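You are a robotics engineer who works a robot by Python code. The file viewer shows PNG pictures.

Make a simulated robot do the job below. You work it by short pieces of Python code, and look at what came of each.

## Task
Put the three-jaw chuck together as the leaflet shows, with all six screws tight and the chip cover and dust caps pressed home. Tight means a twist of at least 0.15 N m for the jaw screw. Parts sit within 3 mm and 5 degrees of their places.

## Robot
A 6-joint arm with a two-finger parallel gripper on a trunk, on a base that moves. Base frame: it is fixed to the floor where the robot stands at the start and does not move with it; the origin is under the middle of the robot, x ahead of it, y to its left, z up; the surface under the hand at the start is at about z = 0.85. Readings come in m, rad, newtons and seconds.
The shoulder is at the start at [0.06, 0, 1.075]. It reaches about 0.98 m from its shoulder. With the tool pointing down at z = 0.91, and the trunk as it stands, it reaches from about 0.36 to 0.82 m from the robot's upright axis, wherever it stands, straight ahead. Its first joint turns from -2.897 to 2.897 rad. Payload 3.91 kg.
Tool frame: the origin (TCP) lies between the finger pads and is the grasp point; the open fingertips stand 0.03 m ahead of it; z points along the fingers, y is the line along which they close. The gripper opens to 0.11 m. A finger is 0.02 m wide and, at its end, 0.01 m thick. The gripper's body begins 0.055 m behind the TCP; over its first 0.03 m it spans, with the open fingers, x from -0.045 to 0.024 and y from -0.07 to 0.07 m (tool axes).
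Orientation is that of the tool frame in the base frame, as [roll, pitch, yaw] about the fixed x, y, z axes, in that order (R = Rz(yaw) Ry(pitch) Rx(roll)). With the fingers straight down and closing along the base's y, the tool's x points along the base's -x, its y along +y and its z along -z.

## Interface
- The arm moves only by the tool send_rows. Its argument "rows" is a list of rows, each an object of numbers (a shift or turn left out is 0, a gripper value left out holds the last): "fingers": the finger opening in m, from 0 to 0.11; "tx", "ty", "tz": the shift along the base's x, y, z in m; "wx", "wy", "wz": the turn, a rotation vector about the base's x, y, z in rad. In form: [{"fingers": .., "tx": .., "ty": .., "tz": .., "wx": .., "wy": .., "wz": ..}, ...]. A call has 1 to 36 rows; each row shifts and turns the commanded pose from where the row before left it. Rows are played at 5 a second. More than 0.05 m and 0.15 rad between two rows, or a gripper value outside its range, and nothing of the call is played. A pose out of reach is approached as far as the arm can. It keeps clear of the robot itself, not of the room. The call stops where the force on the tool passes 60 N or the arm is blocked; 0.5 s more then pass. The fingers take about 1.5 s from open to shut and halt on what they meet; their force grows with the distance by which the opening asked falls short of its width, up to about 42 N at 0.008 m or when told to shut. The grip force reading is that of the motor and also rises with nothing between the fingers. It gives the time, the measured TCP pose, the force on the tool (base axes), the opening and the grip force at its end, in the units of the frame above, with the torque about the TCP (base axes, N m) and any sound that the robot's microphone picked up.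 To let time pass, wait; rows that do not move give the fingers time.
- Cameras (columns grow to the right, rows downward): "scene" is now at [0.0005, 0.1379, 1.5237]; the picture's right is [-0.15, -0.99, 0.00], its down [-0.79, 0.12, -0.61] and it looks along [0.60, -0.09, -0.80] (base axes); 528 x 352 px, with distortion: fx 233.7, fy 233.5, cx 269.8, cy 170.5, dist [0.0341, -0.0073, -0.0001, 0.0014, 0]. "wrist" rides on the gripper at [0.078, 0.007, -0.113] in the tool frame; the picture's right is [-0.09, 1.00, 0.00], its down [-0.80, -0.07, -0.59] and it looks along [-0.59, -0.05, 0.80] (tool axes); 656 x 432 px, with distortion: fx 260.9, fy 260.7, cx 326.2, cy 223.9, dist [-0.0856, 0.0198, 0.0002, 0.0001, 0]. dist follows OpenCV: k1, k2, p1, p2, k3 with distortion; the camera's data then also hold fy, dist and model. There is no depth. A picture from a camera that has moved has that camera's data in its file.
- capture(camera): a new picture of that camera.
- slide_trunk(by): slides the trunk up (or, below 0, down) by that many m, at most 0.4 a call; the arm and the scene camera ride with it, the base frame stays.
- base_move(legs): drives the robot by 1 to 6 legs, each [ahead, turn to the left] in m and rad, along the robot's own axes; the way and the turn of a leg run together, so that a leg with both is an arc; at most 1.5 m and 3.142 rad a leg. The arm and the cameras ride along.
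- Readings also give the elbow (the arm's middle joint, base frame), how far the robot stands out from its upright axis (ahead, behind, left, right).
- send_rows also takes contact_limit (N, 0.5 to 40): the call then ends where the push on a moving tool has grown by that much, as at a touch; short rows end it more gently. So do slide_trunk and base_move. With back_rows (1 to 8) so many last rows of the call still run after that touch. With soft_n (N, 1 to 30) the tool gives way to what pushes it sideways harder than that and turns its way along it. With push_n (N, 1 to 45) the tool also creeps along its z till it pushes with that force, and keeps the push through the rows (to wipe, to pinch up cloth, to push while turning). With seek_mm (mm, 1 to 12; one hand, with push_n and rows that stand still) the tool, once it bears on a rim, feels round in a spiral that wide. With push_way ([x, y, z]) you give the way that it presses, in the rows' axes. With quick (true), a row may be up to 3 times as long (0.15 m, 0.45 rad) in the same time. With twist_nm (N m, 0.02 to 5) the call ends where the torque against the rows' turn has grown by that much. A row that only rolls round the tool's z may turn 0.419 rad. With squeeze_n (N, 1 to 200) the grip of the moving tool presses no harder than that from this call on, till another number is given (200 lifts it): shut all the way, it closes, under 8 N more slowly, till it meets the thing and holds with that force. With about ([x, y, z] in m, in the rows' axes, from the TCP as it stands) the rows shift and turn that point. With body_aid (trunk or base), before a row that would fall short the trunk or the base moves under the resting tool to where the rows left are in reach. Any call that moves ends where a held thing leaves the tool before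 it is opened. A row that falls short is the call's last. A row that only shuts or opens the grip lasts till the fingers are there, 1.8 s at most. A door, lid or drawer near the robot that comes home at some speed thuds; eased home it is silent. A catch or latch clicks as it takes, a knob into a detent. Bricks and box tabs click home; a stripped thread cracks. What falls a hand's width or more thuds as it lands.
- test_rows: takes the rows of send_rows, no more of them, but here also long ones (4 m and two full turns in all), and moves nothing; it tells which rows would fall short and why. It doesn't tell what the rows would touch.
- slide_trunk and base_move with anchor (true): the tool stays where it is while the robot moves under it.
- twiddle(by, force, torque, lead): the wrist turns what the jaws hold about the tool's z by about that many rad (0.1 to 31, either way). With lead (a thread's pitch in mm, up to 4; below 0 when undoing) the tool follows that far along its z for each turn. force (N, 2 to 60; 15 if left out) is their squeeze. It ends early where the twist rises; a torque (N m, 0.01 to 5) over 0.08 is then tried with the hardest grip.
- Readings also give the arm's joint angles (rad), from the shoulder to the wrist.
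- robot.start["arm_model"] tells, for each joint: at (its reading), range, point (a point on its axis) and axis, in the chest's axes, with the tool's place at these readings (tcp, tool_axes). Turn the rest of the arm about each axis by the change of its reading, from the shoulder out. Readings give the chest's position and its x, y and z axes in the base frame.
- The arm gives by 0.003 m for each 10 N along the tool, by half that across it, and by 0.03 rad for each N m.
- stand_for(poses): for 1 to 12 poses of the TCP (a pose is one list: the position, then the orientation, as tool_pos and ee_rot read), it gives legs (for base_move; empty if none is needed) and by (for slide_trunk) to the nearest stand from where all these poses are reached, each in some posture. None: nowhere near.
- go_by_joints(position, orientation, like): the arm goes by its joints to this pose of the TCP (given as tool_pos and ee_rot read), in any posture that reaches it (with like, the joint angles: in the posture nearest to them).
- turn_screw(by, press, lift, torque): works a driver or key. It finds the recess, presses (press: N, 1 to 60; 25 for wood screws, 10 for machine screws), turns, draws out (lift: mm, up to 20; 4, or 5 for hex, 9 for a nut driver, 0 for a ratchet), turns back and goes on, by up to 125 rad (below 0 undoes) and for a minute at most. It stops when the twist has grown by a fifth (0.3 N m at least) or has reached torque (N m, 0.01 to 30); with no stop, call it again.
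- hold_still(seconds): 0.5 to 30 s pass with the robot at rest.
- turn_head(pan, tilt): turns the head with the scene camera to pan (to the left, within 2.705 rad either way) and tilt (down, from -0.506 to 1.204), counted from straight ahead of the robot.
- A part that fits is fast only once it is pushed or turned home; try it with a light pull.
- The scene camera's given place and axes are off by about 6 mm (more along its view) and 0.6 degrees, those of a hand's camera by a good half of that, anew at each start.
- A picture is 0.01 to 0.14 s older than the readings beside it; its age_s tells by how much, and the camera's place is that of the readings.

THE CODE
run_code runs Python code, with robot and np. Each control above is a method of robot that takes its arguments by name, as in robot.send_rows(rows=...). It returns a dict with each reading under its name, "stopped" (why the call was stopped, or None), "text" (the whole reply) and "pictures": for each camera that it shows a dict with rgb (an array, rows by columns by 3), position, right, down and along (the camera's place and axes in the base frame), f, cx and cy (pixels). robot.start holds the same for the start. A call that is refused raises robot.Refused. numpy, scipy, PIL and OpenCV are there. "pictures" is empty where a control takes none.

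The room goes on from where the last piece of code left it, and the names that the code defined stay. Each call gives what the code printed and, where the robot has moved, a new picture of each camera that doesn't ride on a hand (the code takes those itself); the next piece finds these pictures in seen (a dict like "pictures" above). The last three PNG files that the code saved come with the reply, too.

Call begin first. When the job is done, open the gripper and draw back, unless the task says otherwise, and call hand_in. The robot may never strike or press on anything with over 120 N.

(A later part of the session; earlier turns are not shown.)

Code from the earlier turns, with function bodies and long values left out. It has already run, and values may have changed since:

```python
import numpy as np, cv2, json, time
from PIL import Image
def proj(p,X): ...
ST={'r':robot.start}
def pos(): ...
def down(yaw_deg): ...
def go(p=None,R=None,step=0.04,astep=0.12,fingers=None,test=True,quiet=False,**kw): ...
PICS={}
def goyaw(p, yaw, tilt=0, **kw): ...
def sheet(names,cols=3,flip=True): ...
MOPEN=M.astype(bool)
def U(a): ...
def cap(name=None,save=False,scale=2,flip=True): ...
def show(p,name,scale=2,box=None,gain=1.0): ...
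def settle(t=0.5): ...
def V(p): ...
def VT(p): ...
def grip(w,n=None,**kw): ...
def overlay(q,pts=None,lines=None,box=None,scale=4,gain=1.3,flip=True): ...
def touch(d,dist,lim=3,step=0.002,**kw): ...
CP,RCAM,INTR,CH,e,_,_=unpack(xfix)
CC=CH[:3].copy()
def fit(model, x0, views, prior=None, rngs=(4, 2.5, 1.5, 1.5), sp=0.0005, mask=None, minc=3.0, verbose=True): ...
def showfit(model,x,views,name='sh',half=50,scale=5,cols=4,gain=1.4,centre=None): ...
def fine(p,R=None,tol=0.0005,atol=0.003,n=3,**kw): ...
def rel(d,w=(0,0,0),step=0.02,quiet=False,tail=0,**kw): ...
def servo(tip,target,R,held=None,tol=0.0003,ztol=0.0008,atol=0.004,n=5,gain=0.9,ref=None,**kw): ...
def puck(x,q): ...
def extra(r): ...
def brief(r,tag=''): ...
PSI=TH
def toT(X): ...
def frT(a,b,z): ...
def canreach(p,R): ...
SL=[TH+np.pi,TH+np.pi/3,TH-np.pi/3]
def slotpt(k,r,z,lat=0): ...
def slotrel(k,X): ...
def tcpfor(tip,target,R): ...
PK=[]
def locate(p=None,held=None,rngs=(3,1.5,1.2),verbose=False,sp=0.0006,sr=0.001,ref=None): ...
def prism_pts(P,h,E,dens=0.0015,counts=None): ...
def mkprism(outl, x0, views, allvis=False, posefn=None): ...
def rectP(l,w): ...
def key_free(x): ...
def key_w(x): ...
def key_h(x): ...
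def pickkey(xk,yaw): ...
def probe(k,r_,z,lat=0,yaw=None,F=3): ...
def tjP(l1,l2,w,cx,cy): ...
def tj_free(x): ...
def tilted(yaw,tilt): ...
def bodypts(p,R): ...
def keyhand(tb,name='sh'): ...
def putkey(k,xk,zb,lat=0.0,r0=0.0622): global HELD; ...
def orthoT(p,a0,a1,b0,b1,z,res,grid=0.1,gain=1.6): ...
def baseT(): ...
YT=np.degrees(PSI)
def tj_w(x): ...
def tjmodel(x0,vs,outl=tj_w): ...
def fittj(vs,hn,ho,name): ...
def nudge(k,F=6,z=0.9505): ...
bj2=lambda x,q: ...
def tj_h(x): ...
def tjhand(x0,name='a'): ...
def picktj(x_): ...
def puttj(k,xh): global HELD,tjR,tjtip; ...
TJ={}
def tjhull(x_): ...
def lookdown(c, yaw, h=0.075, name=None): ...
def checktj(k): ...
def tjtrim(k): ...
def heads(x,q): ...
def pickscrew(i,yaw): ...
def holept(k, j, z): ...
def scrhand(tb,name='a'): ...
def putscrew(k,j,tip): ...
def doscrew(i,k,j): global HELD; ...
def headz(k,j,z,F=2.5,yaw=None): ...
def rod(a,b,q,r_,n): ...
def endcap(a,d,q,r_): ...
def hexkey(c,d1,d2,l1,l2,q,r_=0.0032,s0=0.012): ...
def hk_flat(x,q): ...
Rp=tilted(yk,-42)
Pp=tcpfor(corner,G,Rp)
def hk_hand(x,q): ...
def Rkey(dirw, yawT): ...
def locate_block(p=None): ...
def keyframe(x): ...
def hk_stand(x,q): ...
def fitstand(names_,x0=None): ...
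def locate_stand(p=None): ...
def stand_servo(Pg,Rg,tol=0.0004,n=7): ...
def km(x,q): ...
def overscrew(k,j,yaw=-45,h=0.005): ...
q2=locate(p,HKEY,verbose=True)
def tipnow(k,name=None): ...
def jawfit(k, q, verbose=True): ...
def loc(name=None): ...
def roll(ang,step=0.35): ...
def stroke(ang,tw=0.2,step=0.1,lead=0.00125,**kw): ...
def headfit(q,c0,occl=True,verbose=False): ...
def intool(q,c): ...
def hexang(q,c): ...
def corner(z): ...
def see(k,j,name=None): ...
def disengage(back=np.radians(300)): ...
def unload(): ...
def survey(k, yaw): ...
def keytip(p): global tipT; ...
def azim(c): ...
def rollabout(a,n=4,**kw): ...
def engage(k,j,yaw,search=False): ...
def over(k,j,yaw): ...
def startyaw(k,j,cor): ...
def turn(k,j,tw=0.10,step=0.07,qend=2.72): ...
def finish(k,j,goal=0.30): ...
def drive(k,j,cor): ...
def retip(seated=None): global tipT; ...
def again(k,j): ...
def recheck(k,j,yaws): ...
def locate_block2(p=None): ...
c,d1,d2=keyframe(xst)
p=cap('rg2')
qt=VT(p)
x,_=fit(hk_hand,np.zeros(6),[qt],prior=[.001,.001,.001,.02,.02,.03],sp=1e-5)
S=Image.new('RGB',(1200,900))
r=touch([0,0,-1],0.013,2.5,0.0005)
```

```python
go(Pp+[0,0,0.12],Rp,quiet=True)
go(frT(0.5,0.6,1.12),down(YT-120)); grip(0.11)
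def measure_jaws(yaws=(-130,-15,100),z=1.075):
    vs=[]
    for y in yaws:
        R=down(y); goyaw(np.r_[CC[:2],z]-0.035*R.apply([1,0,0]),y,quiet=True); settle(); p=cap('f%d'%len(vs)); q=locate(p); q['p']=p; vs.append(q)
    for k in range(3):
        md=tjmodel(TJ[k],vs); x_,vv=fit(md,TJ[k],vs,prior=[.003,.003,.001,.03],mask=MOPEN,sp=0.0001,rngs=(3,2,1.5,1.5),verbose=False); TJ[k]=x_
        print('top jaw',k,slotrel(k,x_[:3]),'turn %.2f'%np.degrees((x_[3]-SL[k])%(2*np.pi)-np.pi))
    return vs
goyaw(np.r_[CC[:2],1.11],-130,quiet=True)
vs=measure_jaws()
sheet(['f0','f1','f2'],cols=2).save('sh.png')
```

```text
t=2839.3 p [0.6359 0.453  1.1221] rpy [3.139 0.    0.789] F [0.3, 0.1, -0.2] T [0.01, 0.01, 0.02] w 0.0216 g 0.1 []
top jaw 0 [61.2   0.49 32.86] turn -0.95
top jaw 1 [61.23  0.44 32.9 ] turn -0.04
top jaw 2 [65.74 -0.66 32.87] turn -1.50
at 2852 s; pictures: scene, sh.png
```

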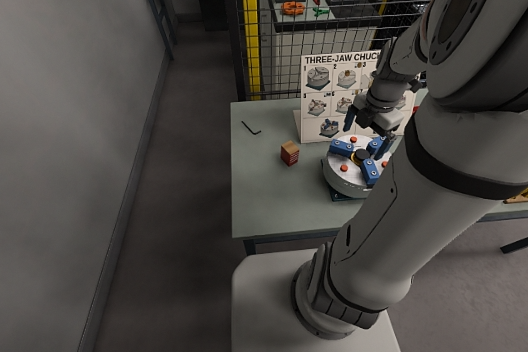

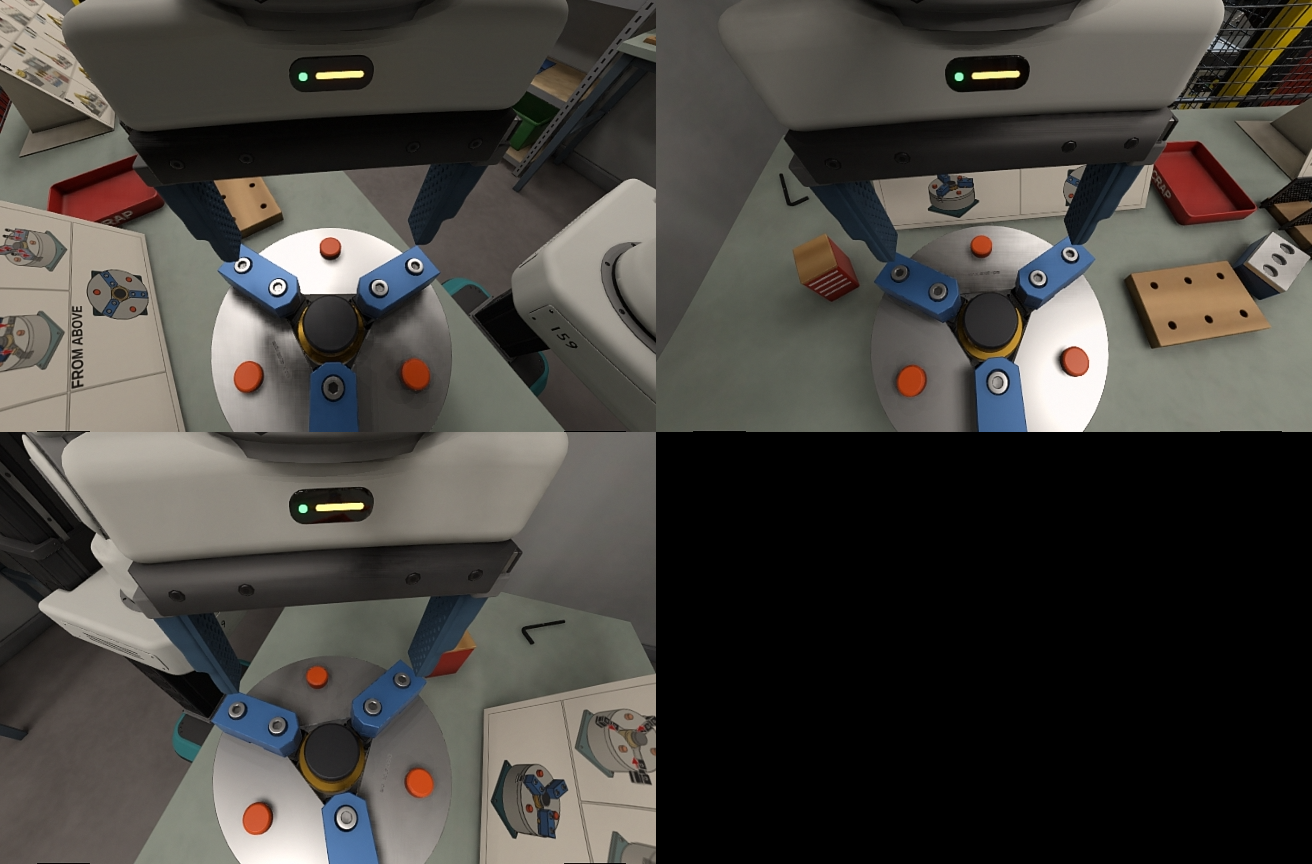

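```python
def nudge2(k,F=5,z=0.980,dist=0.016):
    f2=np.array([0.01,0,0.03]); R=down(np.degrees(SL[k])); r0=slotrel(k,TJ[k][:3])[0]/1000+0.034
    goyaw(tcpfor(f2,slotpt(k,r0+0.010,1.045),R),np.degrees(SL[k]),quiet=True); grip(0.0)
    go(tcpfor(f2,slotpt(k,r0+0.010,z+0.005),R),R,quiet=True,step=0.02,contact_limit=5)
    servo(f2,slotpt(k,r0+0.007,z),R,None,tol=0.001,ztol=0.0015,n=3,atol=0.008)
    r=touch(-U(SL[k]),dist,F,0.0005); q=locate(); print('nudge',slotrel(k,q['t']+q['Rt']@f2),r['contact_force'],extra(r))
    rel(0.008*U(SL[k]),quiet=True,step=0.004); rel([0,0,0.065],quiet=True)
nudge2(2)
grip(0.11); vs=measure_jaws(yaws=(-130,-15,100))
```

```text
servo off mm [-0.33  0.51 -0.38] mrad [ 0.8 -1.2  2. ] it 1 F [0.0, -1.2, 0.1]
nudge [95.36  1.27 19.91] [0.0, -1.4, 0.9] ["stopped in row 25: the force on the tool changed by as much as was asked; the commanded pose now lies on the row's line, as far along as the tool got"]
top jaw 0 [61.22  0.55 32.86] turn -0.87
top jaw 1 [61.28  0.42 32.96] turn -0.05
top jaw 2 [62.68 -0.46 34.1 ] turn -0.24
at 2883 s; pictures: scene
```

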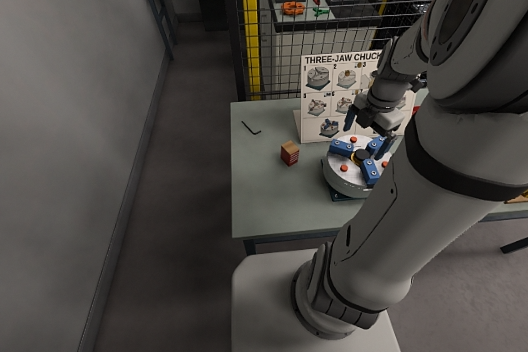

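```python
for it in range(2):
    k=2; x0=TJ[k].copy(); x0[2]=0.9929; md=tjmodel(x0,vs); x_,vv=fit(md,x0,vs,prior=[.003,.003,.001,.03],mask=MOPEN,sp=0.0001,rngs=(3,2,1.5,1.5)); TJ[k]=x_
    print(slotrel(k,x_[:3]),np.degrees((x_[3]-SL[k])%(2*np.pi)-np.pi))
showfit(md,x_,vv,'sh',half=60,scale=5,gain=1.4)
```

```text
fit [0.5193 0.1931 0.9929 1.8306] n [133, 139, 58] cost/pt 0.16
[61.67 -0.47 32.91] -0.42047031215581937
fit [0.5193 0.1931 0.9929 1.8306] n [133, 139, 58] cost/pt 0.16
[61.67 -0.47 32.91] -0.42156807516919464
at 2883 s; pictures: sh.png
```

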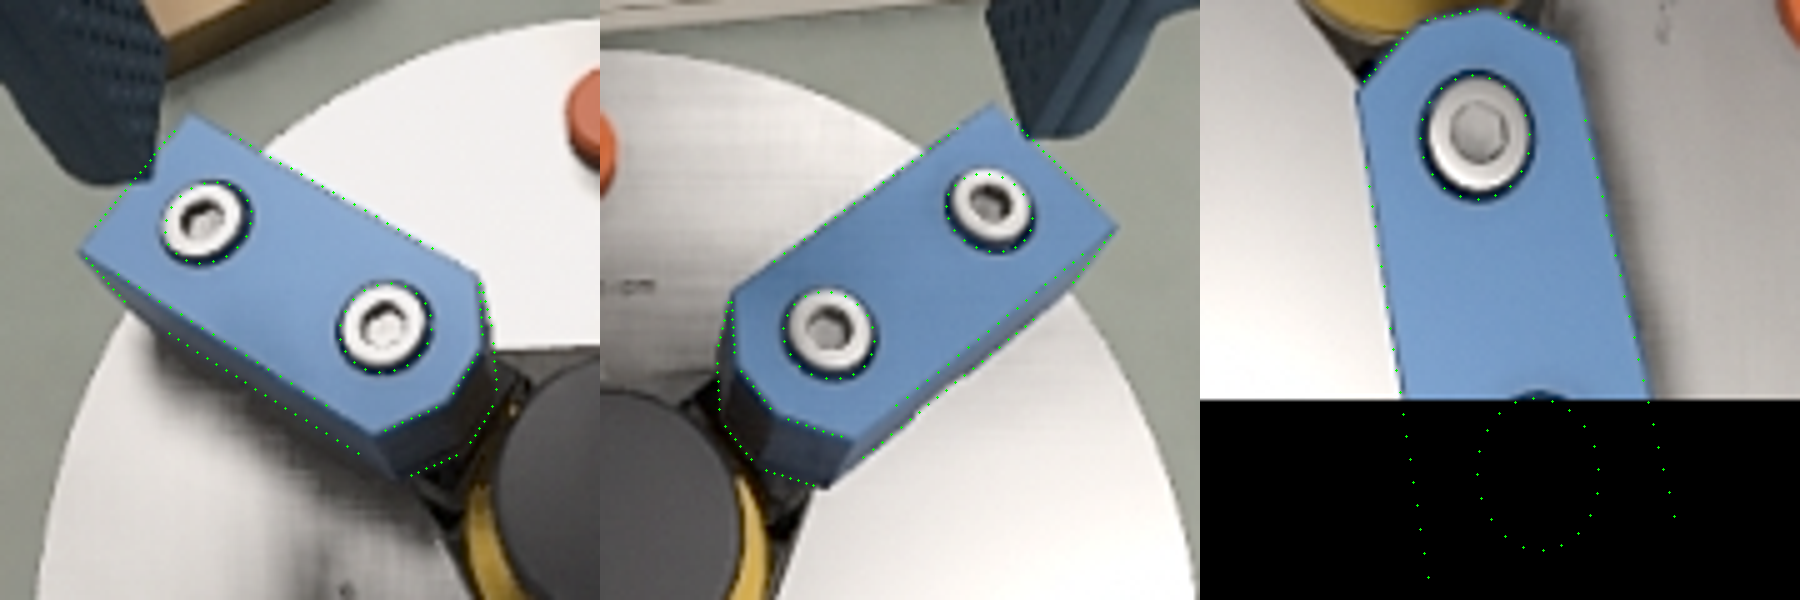

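```python
for n in ['L1','L2','L3','L4','L5','L6','L7']:
    p=PICS[n]; print(n,toT(p['tcp']).round(3),p['R'].as_euler('xyz',degrees=True).round(1))
sheet(['L1','L2','L3','L4','L5','L6','L7','S1','S2']).save('sh.png')
```

```text
L1 [0.65  0.293 1.111] [-180.    38.   166.1]
L2 [0.633 0.4   1.04 ] [-179.6   41.9  165.9]
L3 [0.632 0.195 1.042] [-179.9   41.9  166.1]
L4 [0.6   0.192 0.976] [-179.8   36.3  166. ]
L5 [0.591 0.399 1.   ] [179.9  33.9 165.5]
L6 [0.676 0.399 1.122] [179.9  45.7 166. ]
L7 [0.675 0.194 1.118] [179.7  46.3 165.9]
at 2883 s; pictures: sh.png
```

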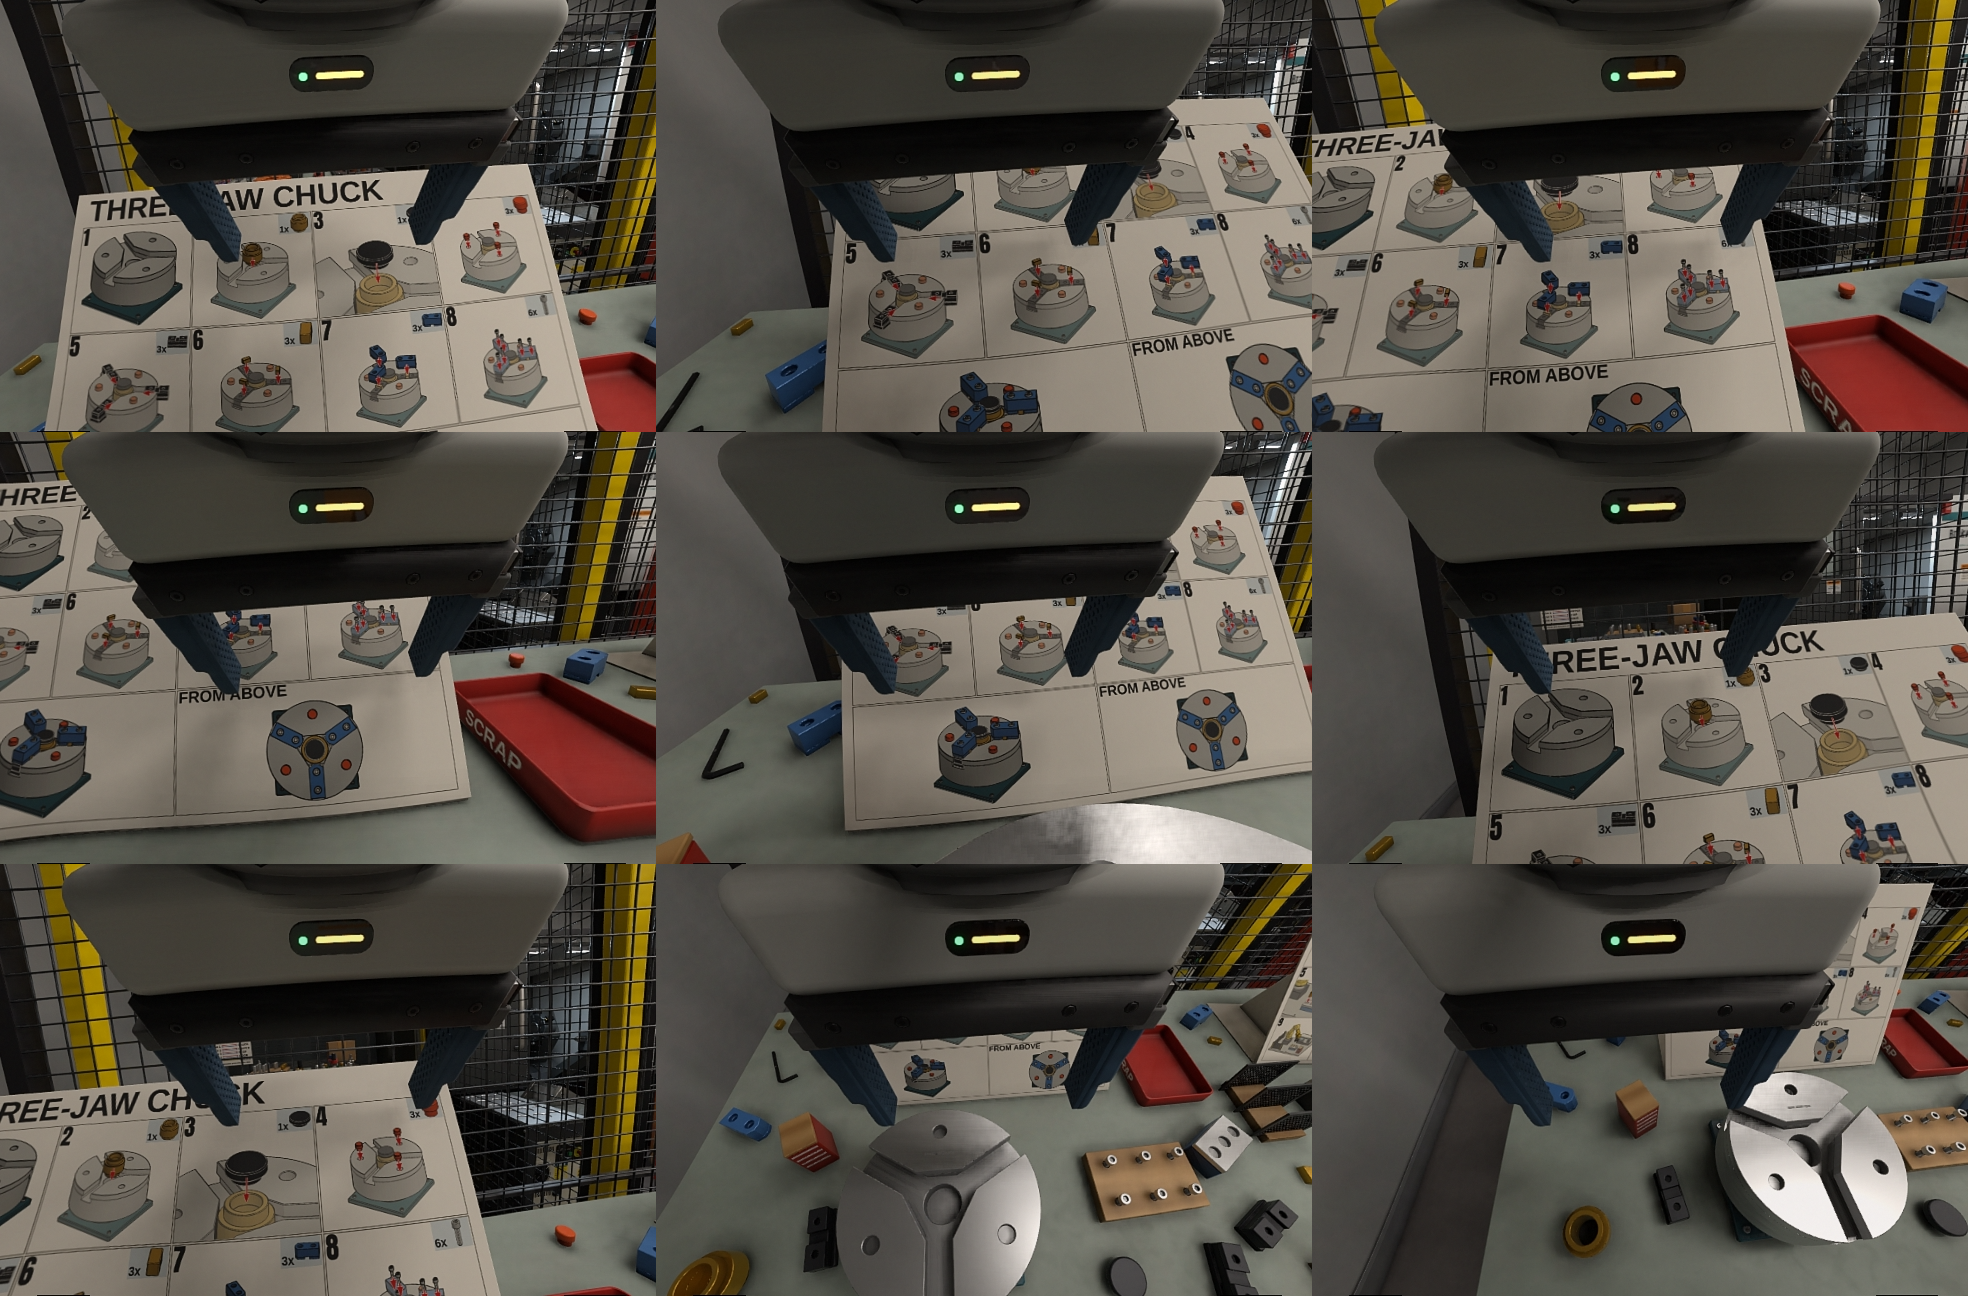

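```python
R=tilted(YT,-14); t=np.array([CC[0],CC[1],1.24])-R.apply(CP)-0.03*U(PSI)*-1
goyaw(t,YT,-14,quiet=True); settle(); q1=locate(cap('top'))
Rs=tilted(YT-40,30); ps=CC+[0,0,0.12]-0.10*U(np.radians(YT-40))
print(canreach(ps,Rs)); go(ps,Rs); settle(); q2=locate(cap('side'))
S=Image.new('RGB',(1600,1400))
S.paste(overlay(V(PICS['L5']),box=(265,265,390,374),scale=6,gain=1.6),(0,0))
S.paste(overlay(V(PICS['L4']),box=(255,260,380,369),scale=6,gain=1.6),(800,0))
for i,q in enumerate((q2,q1)):
    uv=proj(q,CC)[0]; u,v=int(655-uv[0]),int(431-uv[1]); S.paste(overlay(q,box=(u-133,v-116,u+133,v+116),scale=3,gain=1.3),(800*i,700))
S.save('sh.png')
```

```text
would fall short: row 6 (row 6: joint 3 at its end (1 is at the shoulder); short by 0.016 m and 0.087 rad; the last pose is in reach with the trunk moved by -0.05 m; with body_aid the robot looks for a place from which the rows are in reach)
TEST would fall short: row 7 (row 7: joint 3 at its end (1 is at the shoulder); short by 0.015 m and 0.087 rad; the last pose is in reach with the trunk moved by -0.05 m; with body_aid the robot looks for a place from which the rows are in reach)
Traceback (most recent call last):
  File "code164", line 4, in <module>
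    print(canreach(ps,Rs)); go(ps,Rs); settle(); q2=locate(cap('side'))
                            ~~^^^^^^^
  File "code4", line 10, in go
    print('TEST',t['text']); raise RuntimeError('would fall short')
                             ^^^^^^^^^^^^^^^^^^^^^^^^^^^^^^^^^^^^^^
RuntimeError: would fall short
at 2886 s; pictures: scene
```

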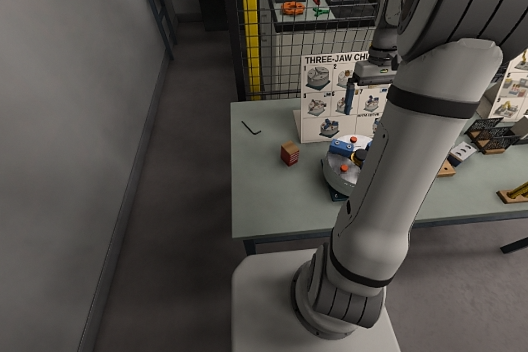

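```python
ps=CC+[0,0,0.10]-0.13*U(np.radians(YT+70))
goyaw(ps+[0,0,0.03],YT+70,quiet=True); go(ps,tilted(YT+70,15)); settle(); q2=locate(cap('side'))
S=Image.new('RGB',(1600,1400))
S.paste(overlay(V(PICS['L5']),box=(265,265,390,374),scale=6,gain=1.6),(0,0))
S.paste(overlay(V(PICS['L4']),box=(255,260,380,369),scale=6,gain=1.6),(800,0))
for i,q in enumerate((q2,q1)):
    uv=proj(q,CC)[0]; u,v=int(655-uv[0]),int(431-uv[1]); S.paste(overlay(q,box=(u-133,v-116,u+133,v+116),scale=3,gain=1.3),(800*i,700))
S.save('sh.png')
print(PK)
```

```text
t=2889.8 p [0.4298 0.1467 1.0613] rpy [ 3.139  0.261 -2.174] F [0.0, 0.2, 0.6] T [0.01, 0.03, -0.01] w 0.1096 g 0.0 []
[array([0.5031, 0.2521, 0.9794, 0.0218, 0.975 ]), array([0.5731, 0.2346, 0.9696, 0.0102, 0.9617]), array([0.4843, 0.3222, 0.9695, 0.0102, 0.9625]), array([0.4529, 0.2019, 0.97  , 0.0104, 0.9625])]
at 2890 s; pictures: scene, sh.png
```

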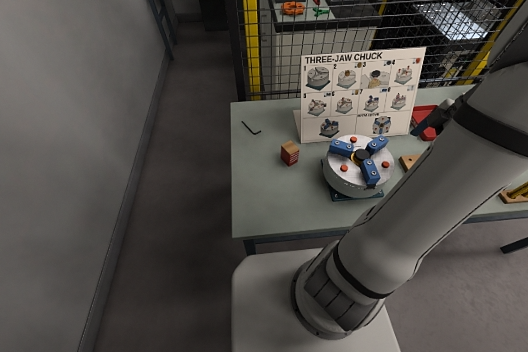

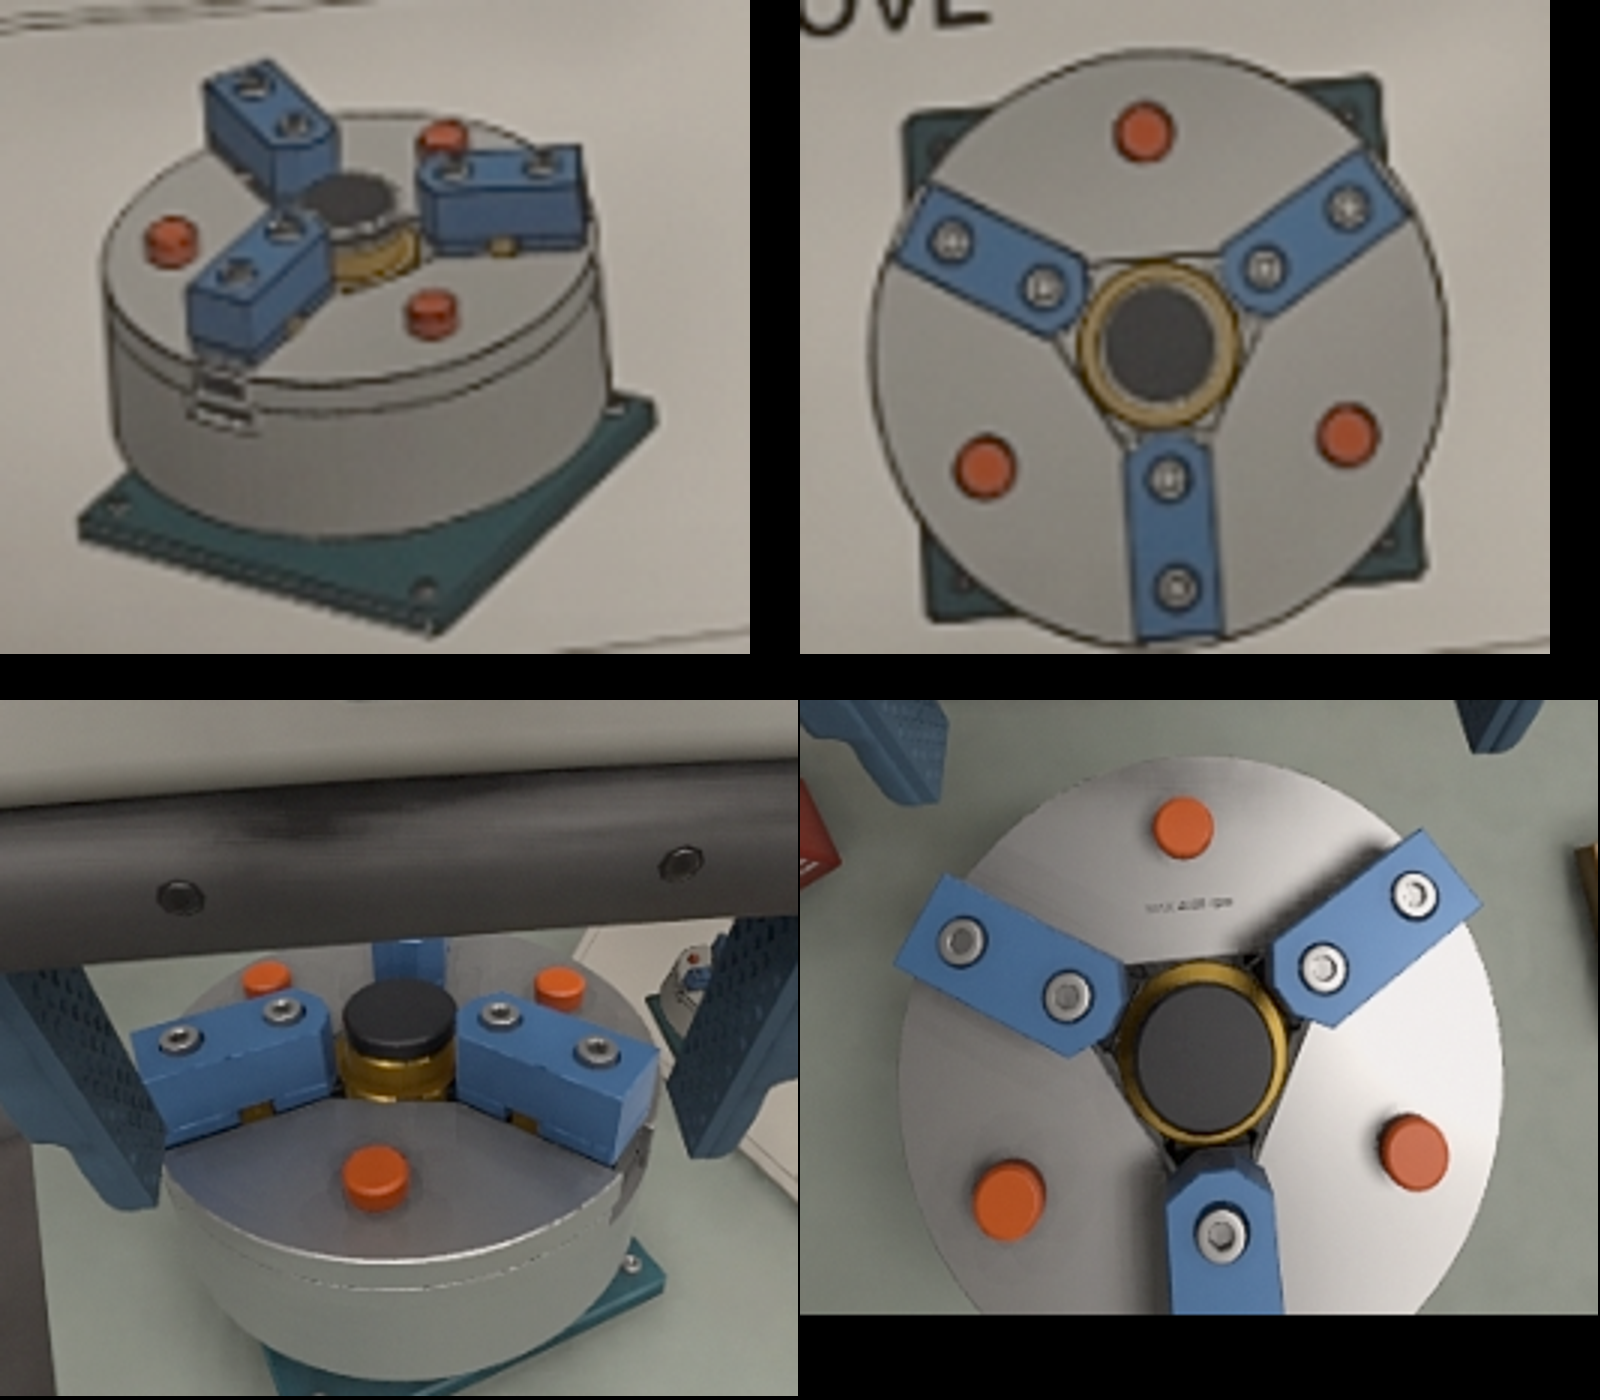

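```python
for k_ in PK:
    x_,_=fit(puck,k_,[q1,q2]+vs,prior=[.001,.001,.002,.0002,.002],sp=0.0002,rngs=(2,1.5,1.5),mask=MOPEN,verbose=False); print(np.round((x_-k_)*1000,2))
go(pos()+[0,0,0.10],down(YT+70),quiet=True)
goyaw(frT(0.33,0.10,1.22),YT,quiet=False)
settle(3); p=cap('fin',save=True); brief(ST['r'])
```

```text
[ 0.1   0.3   0.33 -0.05 -2.53]
[ 0.01 -0.04 -0.21  0.17  0.5 ]
[ 0.04 -0.1   0.15  0.06 -0.12]
[-0.16 -0.28 -0.6  -0.02 -0.78]
 t=2893.8 p [0.3448 0.0158 1.2195] rpy [3.141 0.007 2.887] F [-0.3, -0.6, -0.7] T [-0.04, 0.0, 0.0] w 0.1096 g 0.1 []
 t=2896.8 p [0.3448 0.0158 1.2193] rpy [-3.14   0.007  2.889] F [-0.4, -0.2, -0.1] T [-0.02, -0.01, 0.01] w 0.1096 g 0.1 ['mean force: [0.01, -0.06, -0.08]']
at 2897 s; pictures: scene, fin.png
```

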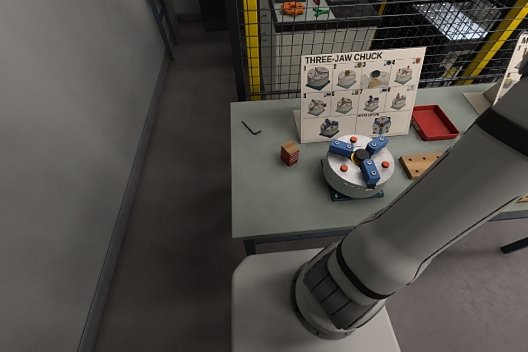

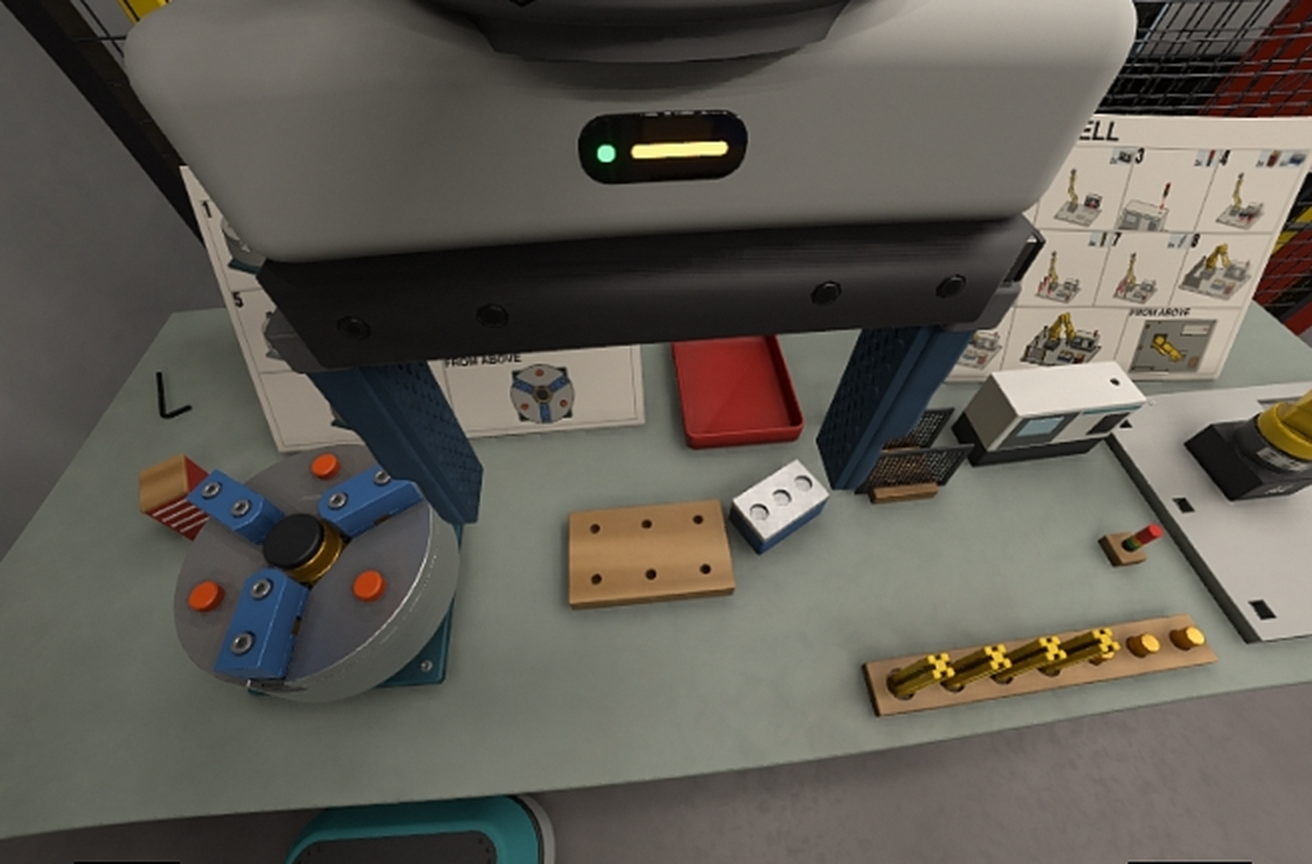

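Request:
hand_in()

```text
Handed in.
```

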